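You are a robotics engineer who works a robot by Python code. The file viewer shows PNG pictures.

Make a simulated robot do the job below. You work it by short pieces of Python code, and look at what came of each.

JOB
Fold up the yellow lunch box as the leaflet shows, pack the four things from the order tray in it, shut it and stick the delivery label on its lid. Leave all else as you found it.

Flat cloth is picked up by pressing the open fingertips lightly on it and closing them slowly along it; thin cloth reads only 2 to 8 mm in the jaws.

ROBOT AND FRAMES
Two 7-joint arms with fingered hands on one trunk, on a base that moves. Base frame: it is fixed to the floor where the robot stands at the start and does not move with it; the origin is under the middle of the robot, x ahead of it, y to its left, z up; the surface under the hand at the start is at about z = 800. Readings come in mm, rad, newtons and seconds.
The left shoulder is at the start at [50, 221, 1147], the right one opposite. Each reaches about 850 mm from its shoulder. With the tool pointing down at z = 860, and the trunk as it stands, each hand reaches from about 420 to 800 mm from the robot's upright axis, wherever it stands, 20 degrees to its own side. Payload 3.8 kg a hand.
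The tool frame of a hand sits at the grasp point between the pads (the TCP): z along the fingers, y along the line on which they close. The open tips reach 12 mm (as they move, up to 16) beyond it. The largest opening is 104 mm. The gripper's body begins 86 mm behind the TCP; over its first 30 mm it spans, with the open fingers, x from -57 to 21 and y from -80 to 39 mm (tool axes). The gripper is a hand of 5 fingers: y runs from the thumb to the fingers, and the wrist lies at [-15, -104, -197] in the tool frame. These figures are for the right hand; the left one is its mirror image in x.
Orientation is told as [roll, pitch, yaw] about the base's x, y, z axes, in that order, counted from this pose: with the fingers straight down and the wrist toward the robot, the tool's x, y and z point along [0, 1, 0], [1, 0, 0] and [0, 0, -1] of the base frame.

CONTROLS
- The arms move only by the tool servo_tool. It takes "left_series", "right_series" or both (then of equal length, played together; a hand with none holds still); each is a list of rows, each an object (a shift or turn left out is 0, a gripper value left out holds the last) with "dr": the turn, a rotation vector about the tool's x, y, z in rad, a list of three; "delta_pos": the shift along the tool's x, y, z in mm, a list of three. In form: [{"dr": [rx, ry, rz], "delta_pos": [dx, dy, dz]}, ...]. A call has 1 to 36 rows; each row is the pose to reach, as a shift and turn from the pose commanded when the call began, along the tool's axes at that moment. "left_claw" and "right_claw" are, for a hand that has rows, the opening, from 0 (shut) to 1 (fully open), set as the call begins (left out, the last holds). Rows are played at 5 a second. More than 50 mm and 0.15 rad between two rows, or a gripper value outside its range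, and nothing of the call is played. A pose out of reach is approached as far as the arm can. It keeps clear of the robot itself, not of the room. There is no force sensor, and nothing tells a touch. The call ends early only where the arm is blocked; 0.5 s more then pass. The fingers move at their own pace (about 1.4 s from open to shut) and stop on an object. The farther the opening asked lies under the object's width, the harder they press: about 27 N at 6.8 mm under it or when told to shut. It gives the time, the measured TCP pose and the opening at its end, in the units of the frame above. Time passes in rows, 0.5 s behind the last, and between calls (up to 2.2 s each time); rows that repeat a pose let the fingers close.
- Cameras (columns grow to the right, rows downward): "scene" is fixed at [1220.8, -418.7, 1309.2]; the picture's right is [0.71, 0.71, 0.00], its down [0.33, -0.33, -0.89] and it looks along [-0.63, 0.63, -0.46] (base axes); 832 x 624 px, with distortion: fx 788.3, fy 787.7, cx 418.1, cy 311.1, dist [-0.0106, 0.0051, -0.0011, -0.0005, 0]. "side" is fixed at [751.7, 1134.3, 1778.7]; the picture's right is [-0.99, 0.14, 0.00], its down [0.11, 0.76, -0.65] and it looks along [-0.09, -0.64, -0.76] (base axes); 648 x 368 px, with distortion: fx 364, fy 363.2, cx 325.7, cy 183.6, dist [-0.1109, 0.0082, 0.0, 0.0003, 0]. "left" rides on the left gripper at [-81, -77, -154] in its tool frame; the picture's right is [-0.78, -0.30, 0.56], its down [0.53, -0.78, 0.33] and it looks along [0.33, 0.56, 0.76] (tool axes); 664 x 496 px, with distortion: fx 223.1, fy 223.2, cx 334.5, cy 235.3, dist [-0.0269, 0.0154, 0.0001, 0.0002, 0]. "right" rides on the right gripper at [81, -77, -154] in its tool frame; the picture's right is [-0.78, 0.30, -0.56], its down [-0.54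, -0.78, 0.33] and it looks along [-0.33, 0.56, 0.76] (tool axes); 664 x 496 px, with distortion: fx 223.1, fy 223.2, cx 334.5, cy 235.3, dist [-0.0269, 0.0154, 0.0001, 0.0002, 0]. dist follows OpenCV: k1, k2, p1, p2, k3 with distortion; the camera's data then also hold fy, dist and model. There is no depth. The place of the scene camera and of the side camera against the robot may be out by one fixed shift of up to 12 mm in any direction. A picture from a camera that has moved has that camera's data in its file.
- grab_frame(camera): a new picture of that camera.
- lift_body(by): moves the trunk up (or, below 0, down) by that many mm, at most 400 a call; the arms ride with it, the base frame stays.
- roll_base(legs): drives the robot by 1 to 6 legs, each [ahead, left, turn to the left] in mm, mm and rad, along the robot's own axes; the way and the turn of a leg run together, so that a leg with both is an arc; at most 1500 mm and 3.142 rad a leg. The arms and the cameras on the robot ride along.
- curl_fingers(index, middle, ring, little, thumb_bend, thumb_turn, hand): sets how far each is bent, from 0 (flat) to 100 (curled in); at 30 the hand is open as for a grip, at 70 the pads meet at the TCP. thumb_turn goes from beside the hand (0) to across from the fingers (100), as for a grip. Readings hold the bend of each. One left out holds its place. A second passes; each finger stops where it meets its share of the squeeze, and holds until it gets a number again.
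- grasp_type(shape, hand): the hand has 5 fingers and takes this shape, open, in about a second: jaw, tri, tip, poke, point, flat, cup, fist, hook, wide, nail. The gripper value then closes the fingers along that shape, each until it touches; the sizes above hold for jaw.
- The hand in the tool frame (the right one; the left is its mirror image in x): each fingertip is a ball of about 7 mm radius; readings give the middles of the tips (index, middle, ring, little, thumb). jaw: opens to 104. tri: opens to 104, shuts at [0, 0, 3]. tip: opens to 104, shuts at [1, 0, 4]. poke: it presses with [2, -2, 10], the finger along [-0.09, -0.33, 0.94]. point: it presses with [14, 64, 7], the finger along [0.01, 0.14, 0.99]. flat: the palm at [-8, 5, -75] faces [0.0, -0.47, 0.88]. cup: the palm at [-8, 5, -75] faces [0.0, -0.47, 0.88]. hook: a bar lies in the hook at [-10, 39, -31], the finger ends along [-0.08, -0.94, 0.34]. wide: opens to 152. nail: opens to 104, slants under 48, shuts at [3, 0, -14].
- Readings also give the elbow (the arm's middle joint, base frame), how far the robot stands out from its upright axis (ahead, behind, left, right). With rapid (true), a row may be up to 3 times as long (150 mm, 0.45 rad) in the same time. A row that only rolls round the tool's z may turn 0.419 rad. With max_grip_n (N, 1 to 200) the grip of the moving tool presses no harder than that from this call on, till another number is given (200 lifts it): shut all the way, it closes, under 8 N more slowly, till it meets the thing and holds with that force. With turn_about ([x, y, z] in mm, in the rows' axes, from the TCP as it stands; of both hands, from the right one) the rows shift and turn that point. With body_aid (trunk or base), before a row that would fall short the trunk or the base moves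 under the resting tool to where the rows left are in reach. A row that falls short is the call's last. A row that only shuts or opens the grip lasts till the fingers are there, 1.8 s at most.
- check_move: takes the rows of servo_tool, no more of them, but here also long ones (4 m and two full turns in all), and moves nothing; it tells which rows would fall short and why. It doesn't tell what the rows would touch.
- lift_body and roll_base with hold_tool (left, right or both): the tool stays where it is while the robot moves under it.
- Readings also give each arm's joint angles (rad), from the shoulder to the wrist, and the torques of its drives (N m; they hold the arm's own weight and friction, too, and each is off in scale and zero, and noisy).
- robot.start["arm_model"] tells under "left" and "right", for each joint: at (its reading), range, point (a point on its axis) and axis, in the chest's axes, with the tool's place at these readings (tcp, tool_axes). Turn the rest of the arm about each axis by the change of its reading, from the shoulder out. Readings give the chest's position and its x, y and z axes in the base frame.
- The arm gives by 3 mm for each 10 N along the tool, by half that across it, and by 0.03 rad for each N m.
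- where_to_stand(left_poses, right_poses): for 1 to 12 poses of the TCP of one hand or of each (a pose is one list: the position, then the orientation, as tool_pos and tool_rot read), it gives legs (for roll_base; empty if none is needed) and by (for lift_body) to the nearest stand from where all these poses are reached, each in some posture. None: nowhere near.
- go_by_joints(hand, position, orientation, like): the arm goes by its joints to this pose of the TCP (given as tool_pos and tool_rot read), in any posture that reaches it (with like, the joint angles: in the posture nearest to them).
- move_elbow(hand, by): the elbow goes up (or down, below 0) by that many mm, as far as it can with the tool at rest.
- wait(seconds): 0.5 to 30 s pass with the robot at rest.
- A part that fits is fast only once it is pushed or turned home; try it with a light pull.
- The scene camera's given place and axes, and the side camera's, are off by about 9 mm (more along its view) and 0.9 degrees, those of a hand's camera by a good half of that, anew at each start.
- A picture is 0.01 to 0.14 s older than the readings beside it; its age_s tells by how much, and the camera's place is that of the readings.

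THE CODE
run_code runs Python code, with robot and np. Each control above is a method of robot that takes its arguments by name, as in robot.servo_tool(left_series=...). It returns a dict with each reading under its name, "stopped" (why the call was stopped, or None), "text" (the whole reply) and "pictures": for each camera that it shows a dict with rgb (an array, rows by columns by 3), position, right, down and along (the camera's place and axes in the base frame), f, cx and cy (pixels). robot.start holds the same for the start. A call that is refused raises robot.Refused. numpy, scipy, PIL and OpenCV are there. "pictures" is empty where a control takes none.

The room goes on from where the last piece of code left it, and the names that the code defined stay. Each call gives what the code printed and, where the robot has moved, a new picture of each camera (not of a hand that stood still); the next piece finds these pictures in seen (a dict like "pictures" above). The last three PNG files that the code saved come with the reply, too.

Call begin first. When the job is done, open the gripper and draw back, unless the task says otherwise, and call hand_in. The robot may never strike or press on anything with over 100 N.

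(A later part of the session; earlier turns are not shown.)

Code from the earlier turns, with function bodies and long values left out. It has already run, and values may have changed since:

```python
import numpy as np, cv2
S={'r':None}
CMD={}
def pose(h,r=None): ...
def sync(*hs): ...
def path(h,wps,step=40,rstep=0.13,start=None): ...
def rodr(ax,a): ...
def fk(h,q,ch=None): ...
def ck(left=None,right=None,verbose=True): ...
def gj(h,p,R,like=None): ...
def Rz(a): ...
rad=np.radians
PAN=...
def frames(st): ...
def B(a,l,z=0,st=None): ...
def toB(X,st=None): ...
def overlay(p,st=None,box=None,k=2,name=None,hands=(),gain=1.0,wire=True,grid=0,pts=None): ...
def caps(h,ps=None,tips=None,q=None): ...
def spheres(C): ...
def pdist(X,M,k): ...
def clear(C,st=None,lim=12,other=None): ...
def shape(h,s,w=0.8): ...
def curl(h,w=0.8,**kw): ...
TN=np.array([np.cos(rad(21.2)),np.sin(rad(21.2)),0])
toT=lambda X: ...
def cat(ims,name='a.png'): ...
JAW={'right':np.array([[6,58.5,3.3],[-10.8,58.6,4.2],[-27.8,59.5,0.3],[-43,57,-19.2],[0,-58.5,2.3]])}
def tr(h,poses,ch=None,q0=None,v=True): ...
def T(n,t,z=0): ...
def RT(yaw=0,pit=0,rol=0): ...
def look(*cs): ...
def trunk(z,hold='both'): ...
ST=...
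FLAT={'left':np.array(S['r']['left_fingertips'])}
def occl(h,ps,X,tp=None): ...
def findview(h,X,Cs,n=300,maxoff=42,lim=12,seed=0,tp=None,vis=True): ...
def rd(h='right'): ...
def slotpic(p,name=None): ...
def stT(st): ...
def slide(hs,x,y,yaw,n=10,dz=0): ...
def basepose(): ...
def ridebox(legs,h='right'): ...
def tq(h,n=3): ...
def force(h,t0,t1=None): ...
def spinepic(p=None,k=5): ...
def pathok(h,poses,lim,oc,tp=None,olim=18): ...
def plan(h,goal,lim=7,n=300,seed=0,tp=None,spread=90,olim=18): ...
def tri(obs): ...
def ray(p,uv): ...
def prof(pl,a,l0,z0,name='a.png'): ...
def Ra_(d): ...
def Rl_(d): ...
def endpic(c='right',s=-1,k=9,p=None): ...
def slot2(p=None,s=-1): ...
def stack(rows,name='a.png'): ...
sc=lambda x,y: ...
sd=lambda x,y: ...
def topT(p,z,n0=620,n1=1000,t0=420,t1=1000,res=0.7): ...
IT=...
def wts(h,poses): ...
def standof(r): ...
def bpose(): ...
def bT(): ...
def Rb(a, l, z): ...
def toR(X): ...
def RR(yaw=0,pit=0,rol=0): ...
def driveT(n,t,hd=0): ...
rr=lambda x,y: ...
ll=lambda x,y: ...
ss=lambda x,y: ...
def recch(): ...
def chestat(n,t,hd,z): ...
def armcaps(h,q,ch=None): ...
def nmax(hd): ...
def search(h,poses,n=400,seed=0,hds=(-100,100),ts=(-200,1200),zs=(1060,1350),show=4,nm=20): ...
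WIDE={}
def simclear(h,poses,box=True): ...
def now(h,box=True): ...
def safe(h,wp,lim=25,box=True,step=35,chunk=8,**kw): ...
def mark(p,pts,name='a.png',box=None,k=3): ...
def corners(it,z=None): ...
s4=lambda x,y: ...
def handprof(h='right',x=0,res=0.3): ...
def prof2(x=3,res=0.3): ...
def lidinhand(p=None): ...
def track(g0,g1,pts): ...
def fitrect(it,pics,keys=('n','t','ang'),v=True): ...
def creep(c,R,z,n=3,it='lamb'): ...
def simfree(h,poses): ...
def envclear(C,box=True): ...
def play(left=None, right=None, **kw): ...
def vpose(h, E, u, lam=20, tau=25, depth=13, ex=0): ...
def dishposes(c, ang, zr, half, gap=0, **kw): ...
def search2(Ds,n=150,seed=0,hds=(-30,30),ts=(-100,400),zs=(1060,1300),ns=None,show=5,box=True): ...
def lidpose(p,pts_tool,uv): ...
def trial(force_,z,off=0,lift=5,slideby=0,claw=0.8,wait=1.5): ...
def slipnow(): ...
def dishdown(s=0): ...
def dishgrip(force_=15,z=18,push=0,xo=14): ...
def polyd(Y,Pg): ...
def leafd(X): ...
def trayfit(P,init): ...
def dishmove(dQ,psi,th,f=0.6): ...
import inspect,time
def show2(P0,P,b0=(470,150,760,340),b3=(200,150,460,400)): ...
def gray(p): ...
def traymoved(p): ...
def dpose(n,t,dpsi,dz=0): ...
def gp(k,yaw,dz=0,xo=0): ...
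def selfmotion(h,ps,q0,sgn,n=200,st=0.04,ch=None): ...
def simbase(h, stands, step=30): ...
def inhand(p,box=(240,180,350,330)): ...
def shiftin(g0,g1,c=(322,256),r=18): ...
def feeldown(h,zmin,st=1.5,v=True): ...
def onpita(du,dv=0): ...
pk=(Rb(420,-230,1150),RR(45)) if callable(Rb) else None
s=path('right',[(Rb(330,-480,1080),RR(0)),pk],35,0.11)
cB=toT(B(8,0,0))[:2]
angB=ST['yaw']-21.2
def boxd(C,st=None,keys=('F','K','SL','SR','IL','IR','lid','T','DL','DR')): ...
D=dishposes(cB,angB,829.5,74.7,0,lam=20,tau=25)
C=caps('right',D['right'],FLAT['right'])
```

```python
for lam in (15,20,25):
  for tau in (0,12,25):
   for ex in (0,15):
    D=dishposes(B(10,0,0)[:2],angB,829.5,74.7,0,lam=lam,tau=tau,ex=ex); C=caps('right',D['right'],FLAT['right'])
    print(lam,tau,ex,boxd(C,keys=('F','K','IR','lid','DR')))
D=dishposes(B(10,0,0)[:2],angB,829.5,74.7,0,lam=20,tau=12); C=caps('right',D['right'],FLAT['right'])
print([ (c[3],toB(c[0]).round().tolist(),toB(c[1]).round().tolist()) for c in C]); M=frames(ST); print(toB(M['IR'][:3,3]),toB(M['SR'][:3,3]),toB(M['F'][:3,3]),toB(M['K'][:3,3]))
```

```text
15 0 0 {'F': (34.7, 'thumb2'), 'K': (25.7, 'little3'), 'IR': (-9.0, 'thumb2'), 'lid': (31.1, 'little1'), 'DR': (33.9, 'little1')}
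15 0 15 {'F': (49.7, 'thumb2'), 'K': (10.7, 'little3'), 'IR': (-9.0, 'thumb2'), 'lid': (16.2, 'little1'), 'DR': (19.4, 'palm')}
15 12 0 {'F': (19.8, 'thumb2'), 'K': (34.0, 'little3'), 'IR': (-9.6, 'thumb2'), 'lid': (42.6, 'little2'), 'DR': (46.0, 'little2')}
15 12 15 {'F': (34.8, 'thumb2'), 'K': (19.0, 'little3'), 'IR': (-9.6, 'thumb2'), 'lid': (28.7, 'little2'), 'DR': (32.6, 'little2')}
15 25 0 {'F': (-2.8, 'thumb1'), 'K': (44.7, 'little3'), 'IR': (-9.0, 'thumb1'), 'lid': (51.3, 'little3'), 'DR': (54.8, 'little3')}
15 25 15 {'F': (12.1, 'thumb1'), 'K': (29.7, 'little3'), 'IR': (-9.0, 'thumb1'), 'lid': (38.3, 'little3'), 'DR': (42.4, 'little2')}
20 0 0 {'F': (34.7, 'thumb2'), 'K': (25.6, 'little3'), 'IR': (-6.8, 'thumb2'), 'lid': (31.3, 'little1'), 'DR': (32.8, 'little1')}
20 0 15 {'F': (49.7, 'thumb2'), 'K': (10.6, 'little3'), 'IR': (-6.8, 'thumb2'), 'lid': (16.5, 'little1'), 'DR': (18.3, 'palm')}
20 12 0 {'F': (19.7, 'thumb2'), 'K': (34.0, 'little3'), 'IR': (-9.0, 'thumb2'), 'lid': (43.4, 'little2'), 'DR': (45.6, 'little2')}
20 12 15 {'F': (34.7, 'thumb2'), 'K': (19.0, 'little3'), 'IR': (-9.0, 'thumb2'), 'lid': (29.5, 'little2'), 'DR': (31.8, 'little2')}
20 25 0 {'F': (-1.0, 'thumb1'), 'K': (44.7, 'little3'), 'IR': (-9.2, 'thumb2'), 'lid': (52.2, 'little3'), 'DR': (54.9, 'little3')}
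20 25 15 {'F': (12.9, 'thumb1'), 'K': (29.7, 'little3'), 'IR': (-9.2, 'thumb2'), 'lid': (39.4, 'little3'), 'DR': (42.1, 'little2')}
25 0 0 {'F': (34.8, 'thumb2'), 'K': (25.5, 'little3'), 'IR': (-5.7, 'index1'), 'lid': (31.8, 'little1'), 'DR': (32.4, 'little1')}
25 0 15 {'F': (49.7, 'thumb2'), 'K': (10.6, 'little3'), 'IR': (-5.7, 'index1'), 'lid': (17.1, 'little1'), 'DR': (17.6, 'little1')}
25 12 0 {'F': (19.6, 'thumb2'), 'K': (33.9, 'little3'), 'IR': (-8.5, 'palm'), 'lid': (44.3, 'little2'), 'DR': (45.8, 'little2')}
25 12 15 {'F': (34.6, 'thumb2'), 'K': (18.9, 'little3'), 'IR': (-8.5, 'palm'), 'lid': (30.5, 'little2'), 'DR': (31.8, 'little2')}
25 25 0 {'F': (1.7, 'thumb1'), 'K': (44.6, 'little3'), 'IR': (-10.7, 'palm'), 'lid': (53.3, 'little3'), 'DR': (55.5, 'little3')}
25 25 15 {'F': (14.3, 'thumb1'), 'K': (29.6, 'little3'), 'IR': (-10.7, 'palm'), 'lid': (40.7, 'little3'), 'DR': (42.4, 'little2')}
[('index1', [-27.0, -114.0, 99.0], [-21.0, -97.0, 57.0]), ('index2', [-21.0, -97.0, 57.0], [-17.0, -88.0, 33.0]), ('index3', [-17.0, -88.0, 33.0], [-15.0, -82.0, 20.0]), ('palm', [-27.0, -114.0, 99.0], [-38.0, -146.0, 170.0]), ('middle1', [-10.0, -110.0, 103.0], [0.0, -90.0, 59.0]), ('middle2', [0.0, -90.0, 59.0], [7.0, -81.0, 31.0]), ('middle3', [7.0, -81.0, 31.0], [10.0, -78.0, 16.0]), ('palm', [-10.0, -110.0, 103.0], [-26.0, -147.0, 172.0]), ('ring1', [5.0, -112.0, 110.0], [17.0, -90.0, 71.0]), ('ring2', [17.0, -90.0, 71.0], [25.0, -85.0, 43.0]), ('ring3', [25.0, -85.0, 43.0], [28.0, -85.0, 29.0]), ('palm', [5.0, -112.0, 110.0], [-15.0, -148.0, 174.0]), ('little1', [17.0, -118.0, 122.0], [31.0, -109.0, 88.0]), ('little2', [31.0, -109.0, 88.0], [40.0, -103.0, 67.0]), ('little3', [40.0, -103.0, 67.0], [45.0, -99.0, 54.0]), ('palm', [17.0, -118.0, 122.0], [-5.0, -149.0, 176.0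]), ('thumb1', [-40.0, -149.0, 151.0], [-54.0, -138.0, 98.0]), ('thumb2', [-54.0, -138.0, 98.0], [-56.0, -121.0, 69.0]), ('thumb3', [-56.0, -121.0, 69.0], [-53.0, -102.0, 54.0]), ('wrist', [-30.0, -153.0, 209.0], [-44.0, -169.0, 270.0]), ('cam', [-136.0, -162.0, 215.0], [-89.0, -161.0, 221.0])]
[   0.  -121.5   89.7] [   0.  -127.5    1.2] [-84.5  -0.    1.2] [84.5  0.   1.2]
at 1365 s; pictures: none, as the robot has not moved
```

```python
print(WIDE if 'WIDE' in globals() else None); print(JAW)
I3=(np.zeros(3),np.eye(3))
def fingerinfo(tp,name):
    C=caps('right',I3,tp); print(name)
    for c in C:
        if c[3][:3] in('mid','ind','rin','lit') or c[3]=='palm':
            d=c[1]-c[0]; print('  ',c[3],c[0].round().tolist(),c[1].round().tolist(),'ang from z toward y %.0f'%np.degrees(np.arctan2(d[1],d[2])))
fingerinfo(FLAT['right'],'flat')
print({k:v for k,v in S['r'].items() if 'bend' in k or 'finger' in k})
for v in (0,10,20,30):
    curl('left',index=v,middle=v,ring=v,little=v,thumb_bend=0,thumb_turn=0); tp=np.array(S['r']['left_fingertips']); print(v,tp.tolist())
    globals().setdefault('CURL',{})[v]=tp*[-1,1,1]
for v in (10,20,30): fingerinfo(CURL[v],v)
```

```text
{1.0: array([[  5.8,  82.1, -14.3],
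       [-11. ,  82.9, -12.9],
       [-28. ,  84.4, -16.7],
       [-44.6,  76.4, -34.5],
       [  0.5, -82.6, -14.2]]), 0.85: array([[  5.8,  71.1,  -5.4],
       [-11.1,  71.4,  -4.2],
       [-27.5,  72. ,  -8.4],
       [-43.2,  69.2, -27.7],
       [  0. , -71.7,  -6.1]]), 0.7: array([[  5.8,  57.7,   2.6],
       [-10.6,  60.2,   3. ],
       [-27.9,  60.9,   0.3],
       [-42.9,  58.7, -20. ],
       [  0. , -59.4,   0.7]]), 0.62: array([[  6.4,  53.8,   4.6],
       [-10.7,  53.6,   3.9],
       [-28.3,  54.6,  -0.1],
       [-42.4,  53.8, -18.3],
       [ -0.6, -55. ,   3.3]])}
{'right': array([[  6. ,  58.5,   3.3],
       [-10.8,  58.6,   4.2],
       [-27.8,  59.5,   0.3],
       [-43. ,  57. , -19.2],
       [  0. , -58.5,   2.3]]), 'left': array([[ -6. ,  58.5,   3.3],
       [ 10.8,  58.6,   4.2],
       [ 27.8,  59.5,   0.3],
       [ 43. ,  57. , -19.2],
       [ -0. , -58.5,   2.3]])}
flat
   index1 [6.0, 29.0, -76.0] [9.0, 65.0, -49.0] ang from z toward y 52
   index2 [9.0, 65.0, -49.0] [11.0, 85.0, -33.0] ang from z toward y 52
   index3 [11.0, 85.0, -33.0] [12.0, 96.0, -24.0] ang from z toward y 52
   palm [6.0, 29.0, -76.0] [0.0, -35.0, -122.0] ang from z toward y -126
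   middle1 [-11.0, 33.0, -80.0] [-11.0, 73.0, -50.0] ang from z toward y 54
   middle2 [-11.0, 73.0, -50.0] [-11.0, 96.0, -30.0] ang from z toward y 48
   middle3 [-11.0, 96.0, -30.0] [-12.0, 106.0, -20.0] ang from z toward y 45
   palm [-11.0, 33.0, -80.0] [-12.0, -35.0, -122.0] ang from z toward y -122
   ring1 [-27.0, 30.0, -83.0] [-30.0, 70.0, -59.0] ang from z toward y 59
   ring2 [-30.0, 70.0, -59.0] [-31.0, 89.0, -37.0] ang from z toward y 41
   ring3 [-31.0, 89.0, -37.0] [-32.0, 97.0, -24.0] ang from z toward y 31
   palm [-27.0, 30.0, -83.0] [-23.0, -35.0, -122.0] ang from z toward y -121
   little1 [-42.0, 22.0, -88.0] [-48.0, 48.0, -62.0] ang from z toward y 45
   little2 [-48.0, 48.0, -62.0] [-52.0, 65.0, -46.0] ang from z toward y 45
   little3 [-52.0, 65.0, -46.0] [-55.0, 75.0, -36.0] ang from z toward y 45
   palm [-42.0, 22.0, -88.0] [-33.0, -35.0, -122.0] ang from z toward y -121
{'left_finger_gap': 57.7, 'left_bend': [48.0, 48.0, 48.0, 48.0, 46.0, 100.0], 'left_fingertips': [[-5.6, 35.6, 4.0], [11.0, 35.5, 3.9], [27.7, 36.2, 0.1], [42.0, 38.2, -12.8], [0.4, -36.9, 4.2]], 'right_finger_gap': 88.2, 'right_bend': [36.0, 36.0, 36.0, 38.0, 36.0, 98.0], 'right_fingertips': [[6.0, 50.9, 4.1], [-11.1, 51.7, 4.1], [-26.9, 52.4, 0.0], [-42.3, 50.0, -15.8], [0.4, -51.4, 2.4]]}
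left [0.0, 0.0, 1.0, 0.0, 3.0, 27.0] [[-12.4, 96.1, -25.1], [10.5, 106.2, -18.5], [32.0, 97.4, -23.8], [53.0, 76.2, -35.8], [-94.3, -63.1, -56.1]]
0 [[-12.4, 96.1, -25.1], [10.5, 106.2, -18.5], [32.0, 97.4, -23.8], [53.0, 76.2, -35.8], [-94.3, -63.1, -56.1]]
left [9.0, 10.0, 10.0, 8.0, 0.0, 4.0] [[-9.2, 86.1, -12.3], [10.9, 92.1, -7.8], [30.9, 85.9, -13.6], [49.9, 70.6, -29.3], [-107.0, -46.5, -89.9]]
10 [[-9.2, 86.1, -12.3], [10.9, 92.1, -7.8], [30.9, 85.9, -13.6], [49.9, 70.6, -29.3], [-107.0, -46.5, -89.9]]
left [19.0, 20.0, 20.0, 19.0, 0.0, 4.0] [[-7.0, 73.4, -3.9], [11.4, 76.4, -0.5], [28.9, 73.6, -6.2], [46.7, 65.0, -23.4], [-107.0, -46.5, -89.9]]
20 [[-7.0, 73.4, -3.9], [11.4, 76.4, -0.5], [28.9, 73.6, -6.2], [46.7, 65.0, -23.4], [-107.0, -46.5, -89.9]]
left [30.0, 30.0, 30.0, 29.0, 0.0, 4.0] [[-6.3, 59.2, 4.1], [11.4, 58.6, 3.8], [28.0, 58.8, 0.2], [44.2, 57.4, -19.6], [-107.0, -46.5, -89.9]]
30 [[-6.3, 59.2, 4.1], [11.4, 58.6, 3.8], [28.0, 58.8, 0.2], [44.2, 57.4, -19.6], [-107.0, -46.5, -89.9]]
10
   index1 [6.0, 29.0, -76.0] [8.0, 59.0, -43.0] ang from z toward y 42
   index2 [8.0, 59.0, -43.0] [9.0, 76.0, -23.0] ang from z toward y 42
   index3 [9.0, 76.0, -23.0] [9.0, 86.0, -12.0] ang from z toward y 42
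   palm [6.0, 29.0, -76.0] [0.0, -35.0, -122.0] ang from z toward y -126
   middle1 [-11.0, 33.0, -80.0] [-11.0, 71.0, -47.0] ang from z toward y 49
   middle2 [-11.0, 71.0, -47.0] [-11.0, 87.0, -22.0] ang from z toward y 32
   middle3 [-11.0, 87.0, -22.0] [-11.0, 92.0, -8.0] ang from z toward y 22
   palm [-11.0, 33.0, -80.0] [-12.0, -35.0, -122.0] ang from z toward y -122
   ring1 [-27.0, 30.0, -83.0] [-29.0, 66.0, -53.0] ang from z toward y 50
   ring2 [-29.0, 66.0, -53.0] [-30.0, 81.0, -28.0] ang from z toward y 31
   ring3 [-30.0, 81.0, -28.0] [-31.0, 86.0, -14.0] ang from z toward y 20
   palm [-27.0, 30.0, -83.0] [-23.0, -35.0, -122.0] ang from z toward y -121
   little1 [-42.0, 22.0, -88.0] [-46.0, 45.0, -60.0] ang from z toward y 40
   little2 [-46.0, 45.0, -60.0] [-48.0, 61.0, -41.0] ang from z toward y 40
   little3 [-48.0, 61.0, -41.0] [-50.0, 71.0, -29.0] ang from z toward y 40
   palm [-42.0, 22.0, -88.0] [-33.0, -35.0, -122.0] ang from z toward y -121
20
   index1 [6.0, 29.0, -76.0] [7.0, 56.0, -40.0] ang from z toward y 36
   index2 [7.0, 56.0, -40.0] [7.0, 68.0, -17.0] ang from z toward y 28
   index3 [7.0, 68.0, -17.0] [7.0, 73.0, -4.0] ang from z toward y 23
   palm [6.0, 29.0, -76.0] [0.0, -35.0, -122.0] ang from z toward y -126
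   middle1 [-11.0, 33.0, -80.0] [-11.0, 68.0, -44.0] ang from z toward y 44
   middle2 [-11.0, 68.0, -44.0] [-11.0, 76.0, -15.0] ang from z toward y 17
   middle3 [-11.0, 76.0, -15.0] [-11.0, 76.0, -0.0] ang from z toward y -0
   palm [-11.0, 33.0, -80.0] [-12.0, -35.0, -122.0] ang from z toward y -122
   ring1 [-27.0, 30.0, -83.0] [-28.0, 62.0, -48.0] ang from z toward y 42
   ring2 [-28.0, 62.0, -48.0] [-29.0, 72.0, -21.0] ang from z toward y 20
   ring3 [-29.0, 72.0, -21.0] [-29.0, 74.0, -6.0] ang from z toward y 7
   palm [-27.0, 30.0, -83.0] [-23.0, -35.0, -122.0] ang from z toward y -121
   little1 [-42.0, 22.0, -88.0] [-44.0, 42.0, -57.0] ang from z toward y 34
   little2 [-44.0, 42.0, -57.0] [-46.0, 56.0, -37.0] ang from z toward y 34
   little3 [-46.0, 56.0, -37.0] [-47.0, 65.0, -23.0] ang from z toward y 34
   palm [-42.0, 22.0, -88.0] [-33.0, -35.0, -122.0] ang from z toward y -121
30
   index1 [6.0, 29.0, -76.0] [6.0, 45.0, -34.0] ang from z toward y 21
   index2 [6.0, 45.0, -34.0] [6.0, 54.0, -10.0] ang from z toward y 21
   index3 [6.0, 54.0, -10.0] [6.0, 59.0, 4.0] ang from z toward y 21
   palm [6.0, 29.0, -76.0] [0.0, -35.0, -122.0] ang from z toward y -126
   middle1 [-11.0, 33.0, -80.0] [-11.0, 63.0, -40.0] ang from z toward y 38
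   middle2 [-11.0, 63.0, -40.0] [-11.0, 64.0, -10.0] ang from z toward y 1
   middle3 [-11.0, 64.0, -10.0] [-11.0, 59.0, 4.0] ang from z toward y -21
   palm [-11.0, 33.0, -80.0] [-12.0, -35.0, -122.0] ang from z toward y -122
   ring1 [-27.0, 30.0, -83.0] [-28.0, 55.0, -43.0] ang from z toward y 32
   ring2 [-28.0, 55.0, -43.0] [-28.0, 60.0, -15.0] ang from z toward y 9
   ring3 [-28.0, 60.0, -15.0] [-28.0, 59.0, 0.0] ang from z toward y -4
   palm [-27.0, 30.0, -83.0] [-23.0, -35.0, -122.0] ang from z toward y -121
   little1 [-42.0, 22.0, -88.0] [-43.0, 39.0, -55.0] ang from z toward y 27
   little2 [-43.0, 39.0, -55.0] [-44.0, 50.0, -34.0] ang from z toward y 27
   little3 [-44.0, 50.0, -34.0] [-44.0, 57.0, -20.0] ang from z toward y 27
   palm [-42.0, 22.0, -88.0] [-33.0, -35.0, -122.0] ang from z toward y -121
at 1373 s; pictures: scene, right, left, side
```

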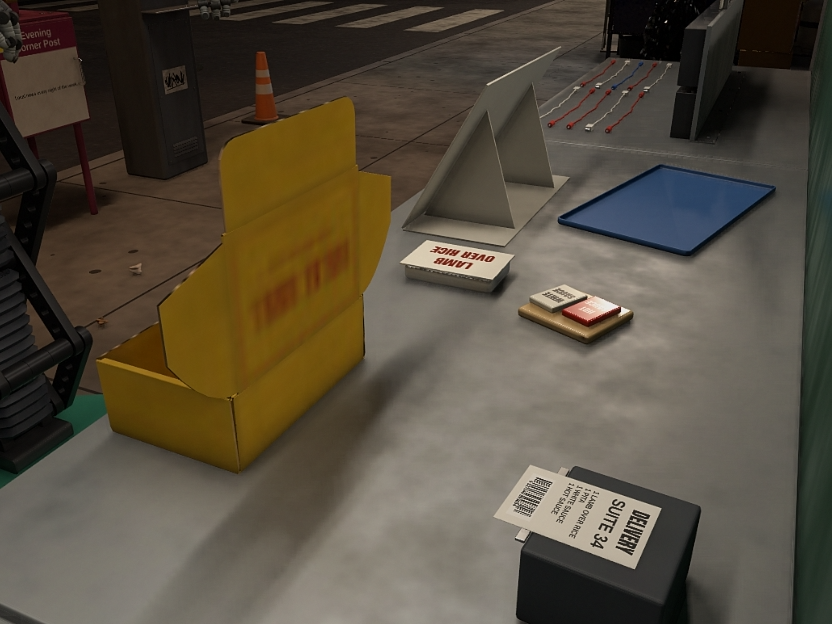

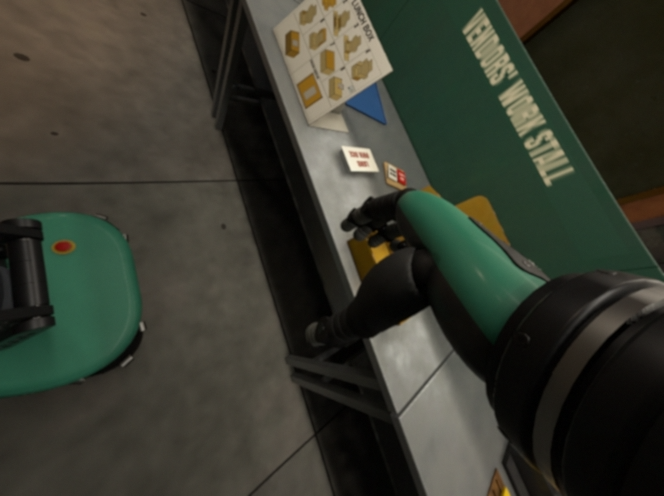

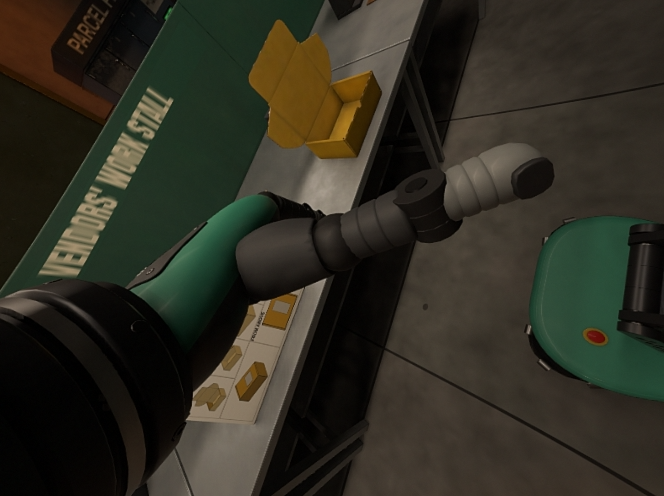

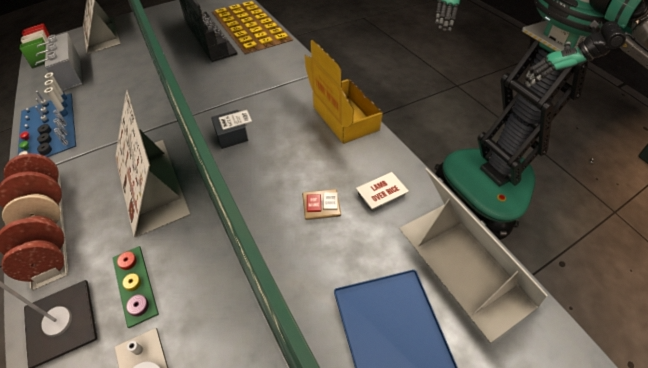

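```python
TP15={'right':np.vstack([(CURL[10][:4]+CURL[20][:4])/2,FLAT['right'][4]])}; TP15['left']=TP15['right']*[-1,1,1]
def hookposes(c,ang,z=11,half=77,beta=47,tau=15,ex=0):
    # c base xy of the dish centre; middle fingertip centres 'half' from it at height z over the table
    e=Rz(rad(ang))@TN; up=np.array([0,0,1.]); l=np.cross(up,e); out={}
    for h,u in (('right',l),('left',-l)):
        zz=np.sin(rad(beta))*u-np.cos(rad(beta))*up; yy=-np.cos(rad(beta))*u-np.sin(rad(beta))*up
        R=np.array([np.cross(yy,zz),yy,zz]).T; R=rodr(l,rad(-tau))@R
        out[h]=(np.r_[c[0],c[1],800+z]-u*half+e*ex-R@TP15[h][1],R)
    return out
for beta in (42,47,52):
  for tau in (10,15,22):
    D=hookposes(B(8,0,0),angB,13,77,beta,tau); C=caps('right',D['right'],TP15['right'])
    w=toB(D['right'][0]+D['right'][1]@np.array([-15,-104,-197.]))
    print(beta,tau,boxd(C,keys=('F','K','IR','lid','DR')),'wrist',w.round(),toB(D['right'][0]+TP15['right']@D['right'][1].T).round()[:4].tolist())
D=hookposes(T(490,170),0)
for nb in (-120,-60,0):
  for z in (1150,1230,1300):
    ch=chestat(nb,170,0,z)
    for q7 in (-2.5,2.5):
        W,M,Q=tr('right',[D['right']],ch,[1.0,0.7,-0.6,1.7,0.8,-1.2,q7],v=False); print(nb,z,q7,round(W,1),round(M,2),Q[0].round(1),toT(fk('right',Q[0],ch)[2][3]).round())
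```

```text
42 10 {'F': (37.0, 'palm'), 'K': (28.2, 'thumb3'), 'IR': (16.9, 'middle1'), 'lid': (4.2, 'cam'), 'DR': (40.7, 'cam')} wrist [-43. -66. 278.] [[26.0, -76.0, 22.0], [8.0, -77.0, 13.0], [-12.0, -78.0, 17.0], [-33.0, -80.0, 34.0]]
42 15 {'F': (27.6, 'palm'), 'K': (33.5, 'thumb3'), 'IR': (16.9, 'middle1'), 'lid': (26.2, 'cam'), 'DR': (46.0, 'thumb3')} wrist [-65. -66. 272.] [[25.0, -76.0, 24.0], [8.0, -77.0, 13.0], [-12.0, -78.0, 15.0], [-35.0, -80.0, 30.0]]
42 22 {'F': (14.6, 'palm'), 'K': (41.5, 'thumb3'), 'IR': (16.9, 'middle1'), 'lid': (42.5, 'thumb3'), 'DR': (51.4, 'thumb3')} wrist [-96. -66. 261.] [[24.0, -76.0, 26.0], [8.0, -77.0, 13.0], [-12.0, -78.0, 13.0], [-37.0, -80.0, 25.0]]
47 10 {'F': (36.7, 'palm'), 'K': (28.0, 'thumb3'), 'IR': (12.5, 'palm'), 'lid': (4.6, 'cam'), 'DR': (23.9, 'cam')} wrist [-43. -90. 277.] [[26.0, -77.0, 22.0], [8.0, -77.0, 13.0], [-12.0, -78.0, 17.0], [-33.0, -82.0, 33.0]]
47 15 {'F': (27.4, 'palm'), 'K': (33.2, 'thumb3'), 'IR': (11.6, 'palm'), 'lid': (26.5, 'cam'), 'DR': (39.9, 'cam')} wrist [-65. -90. 272.] [[25.0, -77.0, 24.0], [8.0, -77.0, 13.0], [-12.0, -78.0, 15.0], [-35.0, -82.0, 30.0]]
47 22 {'F': (14.7, 'palm'), 'K': (41.1, 'thumb3'), 'IR': (10.2, 'palm'), 'lid': (42.3, 'thumb3'), 'DR': (49.2, 'thumb3')} wrist [-96. -90. 261.] [[24.0, -77.0, 26.0], [8.0, -77.0, 13.0], [-12.0, -78.0, 13.0], [-37.0, -82.0, 24.0]]
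52 10 {'F': (36.2, 'palm'), 'K': (27.7, 'thumb3'), 'IR': (4.6, 'palm'), 'lid': (4.0, 'cam'), 'DR': (10.3, 'cam')} wrist [ -42. -113.  275.] [[26.0, -77.0, 22.0], [8.0, -77.0, 13.0], [-12.0, -79.0, 17.0], [-33.0, -84.0, 33.0]]
52 15 {'F': (27.1, 'palm'), 'K': (32.9, 'thumb3'), 'IR': (3.4, 'palm'), 'lid': (26.0, 'cam'), 'DR': (30.1, 'cam')} wrist [ -65. -113.  270.] [[25.0, -77.0, 24.0], [8.0, -77.0, 13.0], [-12.0, -79.0, 15.0], [-35.0, -84.0, 29.0]]
52 22 {'F': (14.9, 'palm'), 'K': (40.6, 'thumb3'), 'IR': (1.9, 'palm'), 'lid': (42.1, 'thumb3'), 'DR': (47.2, 'thumb3')} wrist [ -96. -113.  259.] [[24.0, -77.0, 26.0], [8.0, -77.0, 13.0], [-12.0, -79.0, 13.0], [-36.0, -84.0, 24.0]]
-120 1150 -2.5 108.1 0.04 [ 2.2  0.2 -2.5  1.7  1.3 -0.5 -3. ] [ 194. -100. 1260.]
-120 1150 2.5 0.0 0.49 [ 1.1  0.4 -0.9  1.4  0.9 -1.5  2.3] [ 174. -132. 1004.]
-120 1230 -2.5 101.8 0.04 [ 1.9  0.2 -2.5  1.5  1.2 -0.4 -3. ] [ 195.  -91. 1279.]
-120 1230 2.5 0.0 0.67 [ 1.   0.3 -1.   1.2  0.8 -1.3  2.2] [ 146. -108. 1065.]
-120 1300 -2.5 102.5 0.04 [ 1.7  0.2 -2.5  1.3  1.1 -0.4 -3. ] [ 189.  -79. 1293.]
-120 1300 2.5 0.0 0.58 [ 0.9  0.2 -1.   0.9  0.8 -1.1  2.1] [ 133.  -77. 1127.]
-60 1150 -2.5 74.5 0.04 [ 2.3  0.3 -2.5  1.9  1.4 -0.5 -3. ] [ 243. -110. 1279.]
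-60 1150 2.5 0.0 0.41 [ 1.   0.5 -0.9  1.7  0.9 -1.6  2.5] [ 209. -160.  983.]
-60 1230 -2.5 65.2 0.04 [ 2.   0.2 -2.5  1.7  1.2 -0.5 -3. ] [ 250. -101. 1296.]
-60 1230 2.5 0.0 0.58 [ 0.8  0.4 -0.9  1.5  0.7 -1.4  2.4] [ 174. -140. 1037.]
-60 1300 -2.5 63.1 0.04 [ 1.7  0.2 -2.5  1.5  1.2 -0.4 -3. ] [ 248.  -90. 1309.]
-60 1300 2.5 0.0 0.72 [ 0.7  0.3 -0.9  1.3  0.7 -1.3  2.3] [ 156. -119. 1094.]
0 1150 -2.5 41.7 0.04 [ 2.4  0.3 -2.5  2.   1.4 -0.5 -3. ] [ 291. -118. 1296.]
0 1150 2.5 0.0 0.35 [ 0.9  0.5 -0.9  2.   0.8 -1.7  2.6] [ 243. -180.  967.]
0 1230 -2.5 29.8 0.04 [ 2.   0.3 -2.5  1.8  1.3 -0.5 -3. ] [ 304. -112. 1311.]
0 1230 2.5 0.0 0.51 [ 0.7  0.5 -0.9  1.8  0.7 -1.5  2.5] [ 202. -164. 1019.]
0 1300 -2.5 25.7 0.04 [ 1.8  0.2 -2.5  1.6  1.2 -0.4 -3. ] [ 305. -101. 1322.]
0 1300 2.5 0.0 0.63 [ 0.6  0.4 -0.9  1.6  0.6 -1.3  2.4] [ 178. -146. 1073.]
at 1373 s; pictures: none, as the robot has not moved
```

```python
shape('left','jaw'); play(left=[CMD['left']]*2,lc=0.55,quiet=True)
tg=(Rb(450,-240,1130),RR(45)); W,M,Q=tr('right',[tg],None,[0.6,1.1,-0.35,2.1,1.4,-1.3,0])
gj('right',*tg,like=Q[0])
P=look(); fitrect(IT['lamb'],[P[0],P[1]])
def endpose(c,ang,lift=0,xo=58):
    R=RT(ang+90); ax=R[:,0]; far=T(*c,0)-ax*70; p=T(*c,18.5)+ax*xo
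    Rr=rodr(np.cross(ax,[0,0,1.]),rad(lift)); return far+Rr@(p-far), rodr(np.cross(ax,[0,0,1.]),rad(lift*0.6))@R
c0=np.array(IT['lamb']['c']); a0=IT['lamb']['ang']; c1=np.array([487,165]); a1=-92.2
TURN=[endpose(c0+(c1-c0)*f,a0+(a1-a0)*f,4 if 0<f<1 else 0) for f in np.linspace(0,1,8)]
print(toT(TURN[0][0]),toT(TURN[3][0]),toT(TURN[-1][0]))
for nb,tb,z in ((-80,250,1200),(-80,330,1200),(-80,400,1200),(-20,350,1250),(-80,350,1280),(-140,350,1200)):
    ch=chestat(nb,tb,0,z); W,M,Q=tr('right',TURN,ch,v=False)
    print(nb,tb,z,round(W,1),round(M,2),Q[0].round(1),min((v[0],k,v[1]) for q,p_ in zip(Q,TURN) for k,v in envclear(armcaps('right',q,ch)+caps('right',p_,WIDE[0.85])).items() if k!='table'))
```

```text
right err 0.0 margin 0.52 elbow z 1231 [0.6, 1.1, -0.4, 2.0, 1.4, -1.3, -0.2] [0.6, 1.1, -0.4, 2.0, 1.4, -1.3, -0.2]
right [141.6, -100.1, 1129.6] [0.606, 1.119, -0.438, 1.993, 1.414, -1.267, -0.18] 
{'c': (581.3, 213.0), 'ang': -0.7, 'L': 149.4, 'W': 100.2, 'top': 829.5} score 53.7
[523.3 213.7 818.5] [497.6 228.6 827.4] [489.2 223.  818.5]
-80 250 1200 0.0 0.51 [ 1.2  0.1 -0.9  0.5  1.5 -1.3 -1.4] (54, 'box', 'wristj')
-80 330 1200 0.0 0.6 [ 1.2  0.3 -0.9  0.6  1.5 -1.3 -1.4] (54, 'box', 'wristj')
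-80 400 1200 0.0 0.53 [ 1.2  0.3 -0.8  0.6  1.5 -1.4 -1.6] (54, 'box', 'wristj')
-20 350 1250 0.0 0.76 [ 0.9  0.4 -0.9  0.9  1.5 -1.3 -1.4] (54, 'box', 'wristj')
-80 350 1280 122.2 0.04 [ 1.   0.2 -0.9  0.4  1.5 -1.2 -1.6] (62, 'leaf', 'index3')
-140 350 1200 57.0 0.39 [ 1.2  0.2 -0.9  0.4  1.5 -1.4 -1.6] (62, 'leaf', 'index3')
at 1380 s; pictures: scene, right, left, side
```

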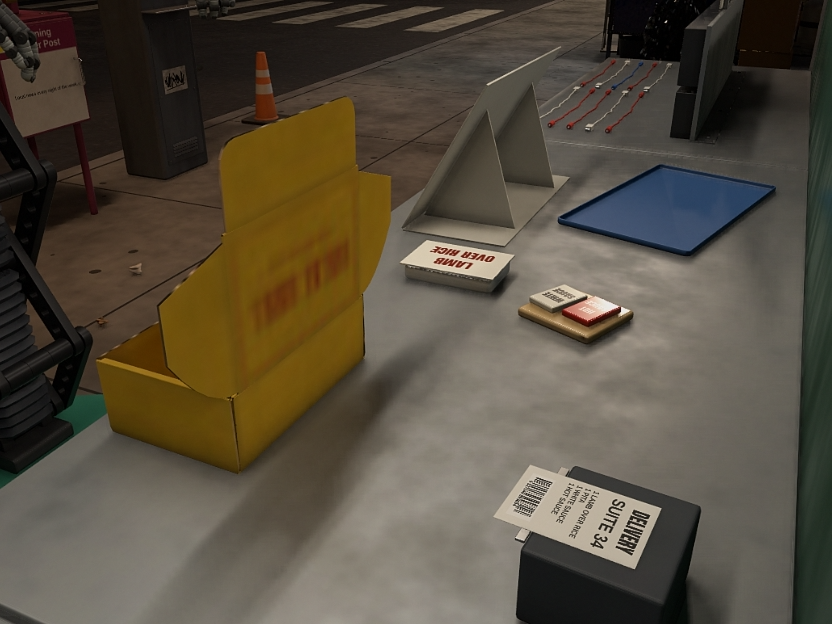

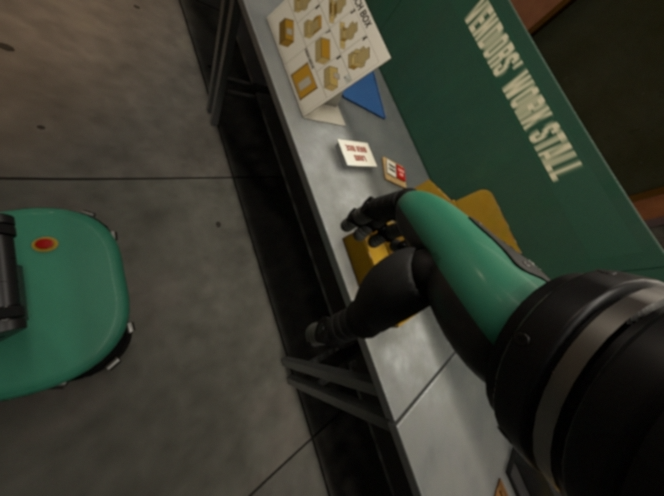

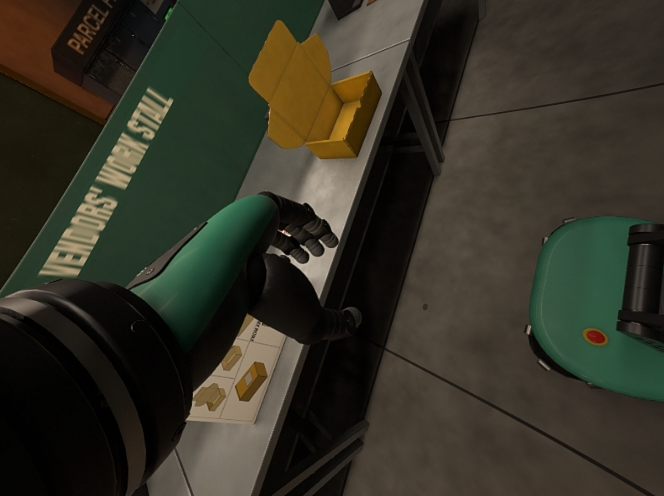

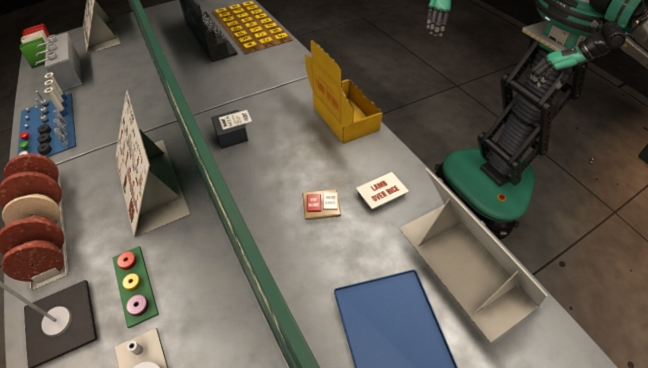

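```python
trunk(1240,hold=None); now('right'); now('left')
c=[simbase(h,[(-350,340),(-10,340)]) for h in ('left','right')]; print(c); assert min(v[0] for d in c for v in d.values())>45
driveT(-350,340,0); driveT(-10,340,0); sync()
shape('right','wide'); play(right=[CMD['right']]*2,rc=0.82,quiet=True)
p,R=TURN[0]
safe('right',[(p+[0,0,110]-TN*30,RT(70)),(p+[0,0,36],R)],lim=35)
P=look(); fitrect(IT['lamb'],[P[0],P[3]]); mark(P[3],corners(IT['lamb']),'a.png',None,3)
```

```text
chest [-376.5, -37.5, 1238.9] 
right T [  96.1 -143.6 1041. ] elbow [-240.7 -378.6 1129.1] {'leaf': (578, 'middle2'), 'table': (380, 'palm'), 'wall': (899, 'little3'), 'printer': (736, 'little3'), 'box': (279, 'ring3')}
left T [  69.6  324.1 1068.4] elbow [-239.8  587.6 1144.2] {'leaf': (387, 'little3'), 'table': (417, 'palm'), 'wall': (934, 'ring1'), 'printer': (957, 'middle1'), 'box': (488, 'middle2')}
[{'leaf': (91, 'little3'), 'table': (330, 'palm'), 'wall': (593, 'ring1'), 'printer': (918, 'middle1'), 'box': (514, 'middle2')}, {'leaf': (223, 'index2'), 'table': (303, 'palm'), 'wall': (558, 'little3'), 'printer': (543, 'little3'), 'box': (123, 'little3')}]
base [-451.3, 191.8, 0.372]
(array([-351.4,  342. ]), np.float64(0.11402997886662547)) None
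base [-132.7, 315.6, 0.368]
(array([ -9.6, 342.2]), np.float64(-0.11515313918570413)) None
right T [521.  211.9 855.8] elbow [ 224.1    1.9 1060.5] {'leaf': (72, 'middle1'), 'table': (118, 'palm'), 'wall': (472, 'wristj'), 'printer': (473, 'wristj'), 'box': (60, 'wristj')}
{'c': (580.5, 212.7), 'ang': -0.4, 'L': 149.4, 'W': 100.2, 'top': 829.5} score 44.0
at 1393 s; pictures: scene, right, left, side, a.png
```

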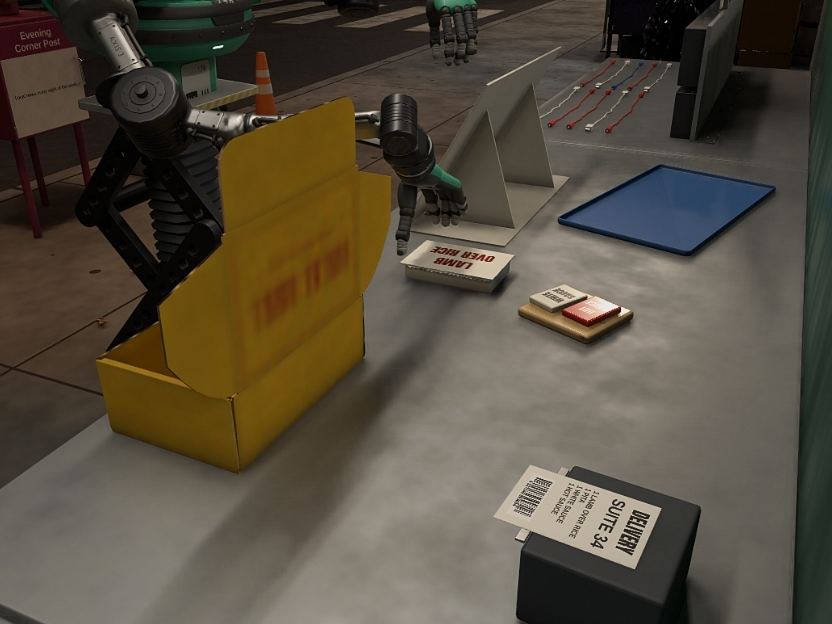

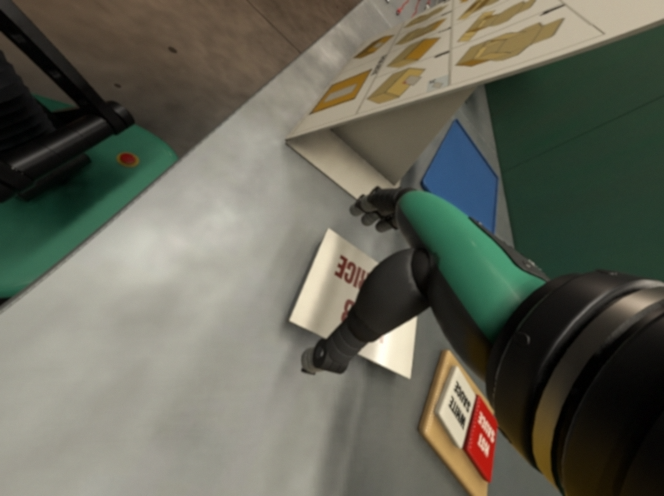

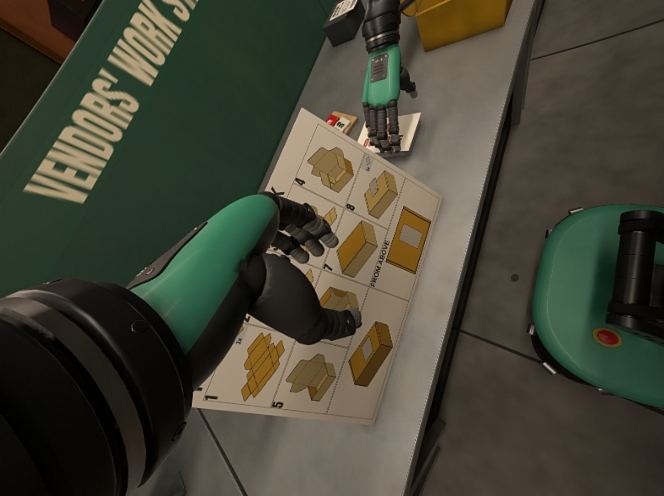

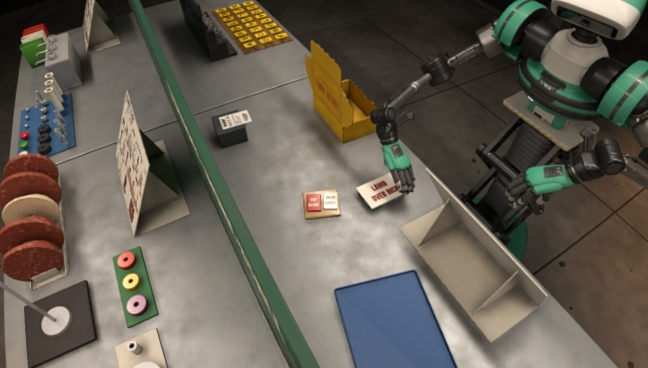

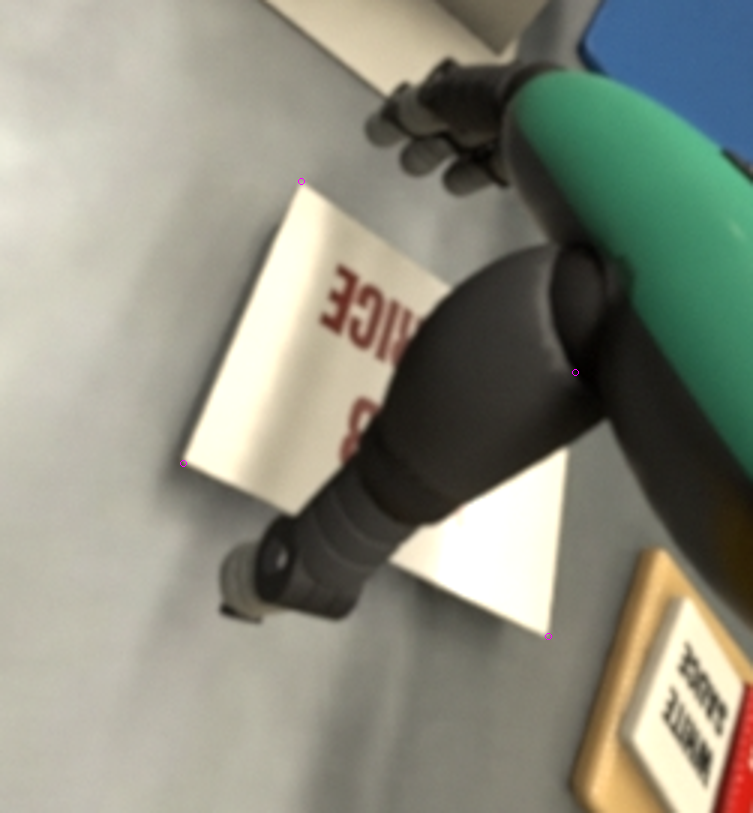

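```python
c0=np.array(IT['lamb']['c']); a0=IT['lamb']['ang']
TURN=[endpose(c0,a0),endpose(c0,a0,3)]+[endpose(c0+(c1-c0)*f,a0+(a1-a0)*f,3) for f in np.linspace(0,1,9)[1:]]+[endpose(c1,a1)]
s=path('right',TURN,7,0.05); print(len(s),simclear('right',s)); assert ck(right=s[:36])
play(right=path('right',[TURN[0]],6),quiet=True)
play(right=[CMD['right']]*7,rc=0.0,max_grip_n=15,quiet=True,tol=15); print(np.array(S['r']['right_fingertips'])[:,1])
s=path('right',TURN[1:],7,0.05)
for i in range(0,len(s),9):
    play(right=s[i:i+9],quiet=True,tol=15); ft=np.array(S['r']['right_fingertips'])[:,1]; print(ft,pose('right')[0]-CMD['right'][0]); assert ft[0]-ft[4]>104
P=look(); IT['lamb'].update(c=tuple(c1),ang=a1); fitrect(IT['lamb'],[P[0],P[3],P[1]]); now('right')
cat([mark(P[3],corners(IT['lamb']),None,None,3),mark(P[1],corners(IT['lamb']),None,None,5)])
```

```text
48 (np.float64(0.0), {'leaf': (62, 'index3'), 'table': (80, 'palm'), 'wall': (462, 'wristj'), 'printer': (457, 'wristj'), 'box': (52, 'wristj')})
[ 58.5  51.4  54.1  49.3 -58.1]
[ 55.8  50.3  52.4  49.3 -58.5] [-1.6 -1.8  1.4]
[ 55.8  50.3  52.   49.3 -57.5] [-1.1 -1.4  2.5]
[ 56.3  50.3  53.3  49.3 -57.5] [-1.6 -1.6  3.3]
[ 57.2  50.8  53.3  49.3 -57.6] [-2.1 -1.9  3.4]
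[ 57.2  50.8  54.6  49.3 -56.7] [ 0.1 -1.8  4.5]
{'c': (486.0, 161.1), 'ang': -91.4, 'L': 149.4, 'W': 100.2, 'top': 829.5} score 39.0
right T [488.7 221.3 823. ] elbow [120.6  14.7 981.8] {'leaf': (87, 'cam'), 'table': (85, 'palm'), 'wall': (509, 'middle1'), 'printer': (549, 'little3'), 'box': (182, 'palm')}
at 1408 s; pictures: scene, right, side, a.png
```

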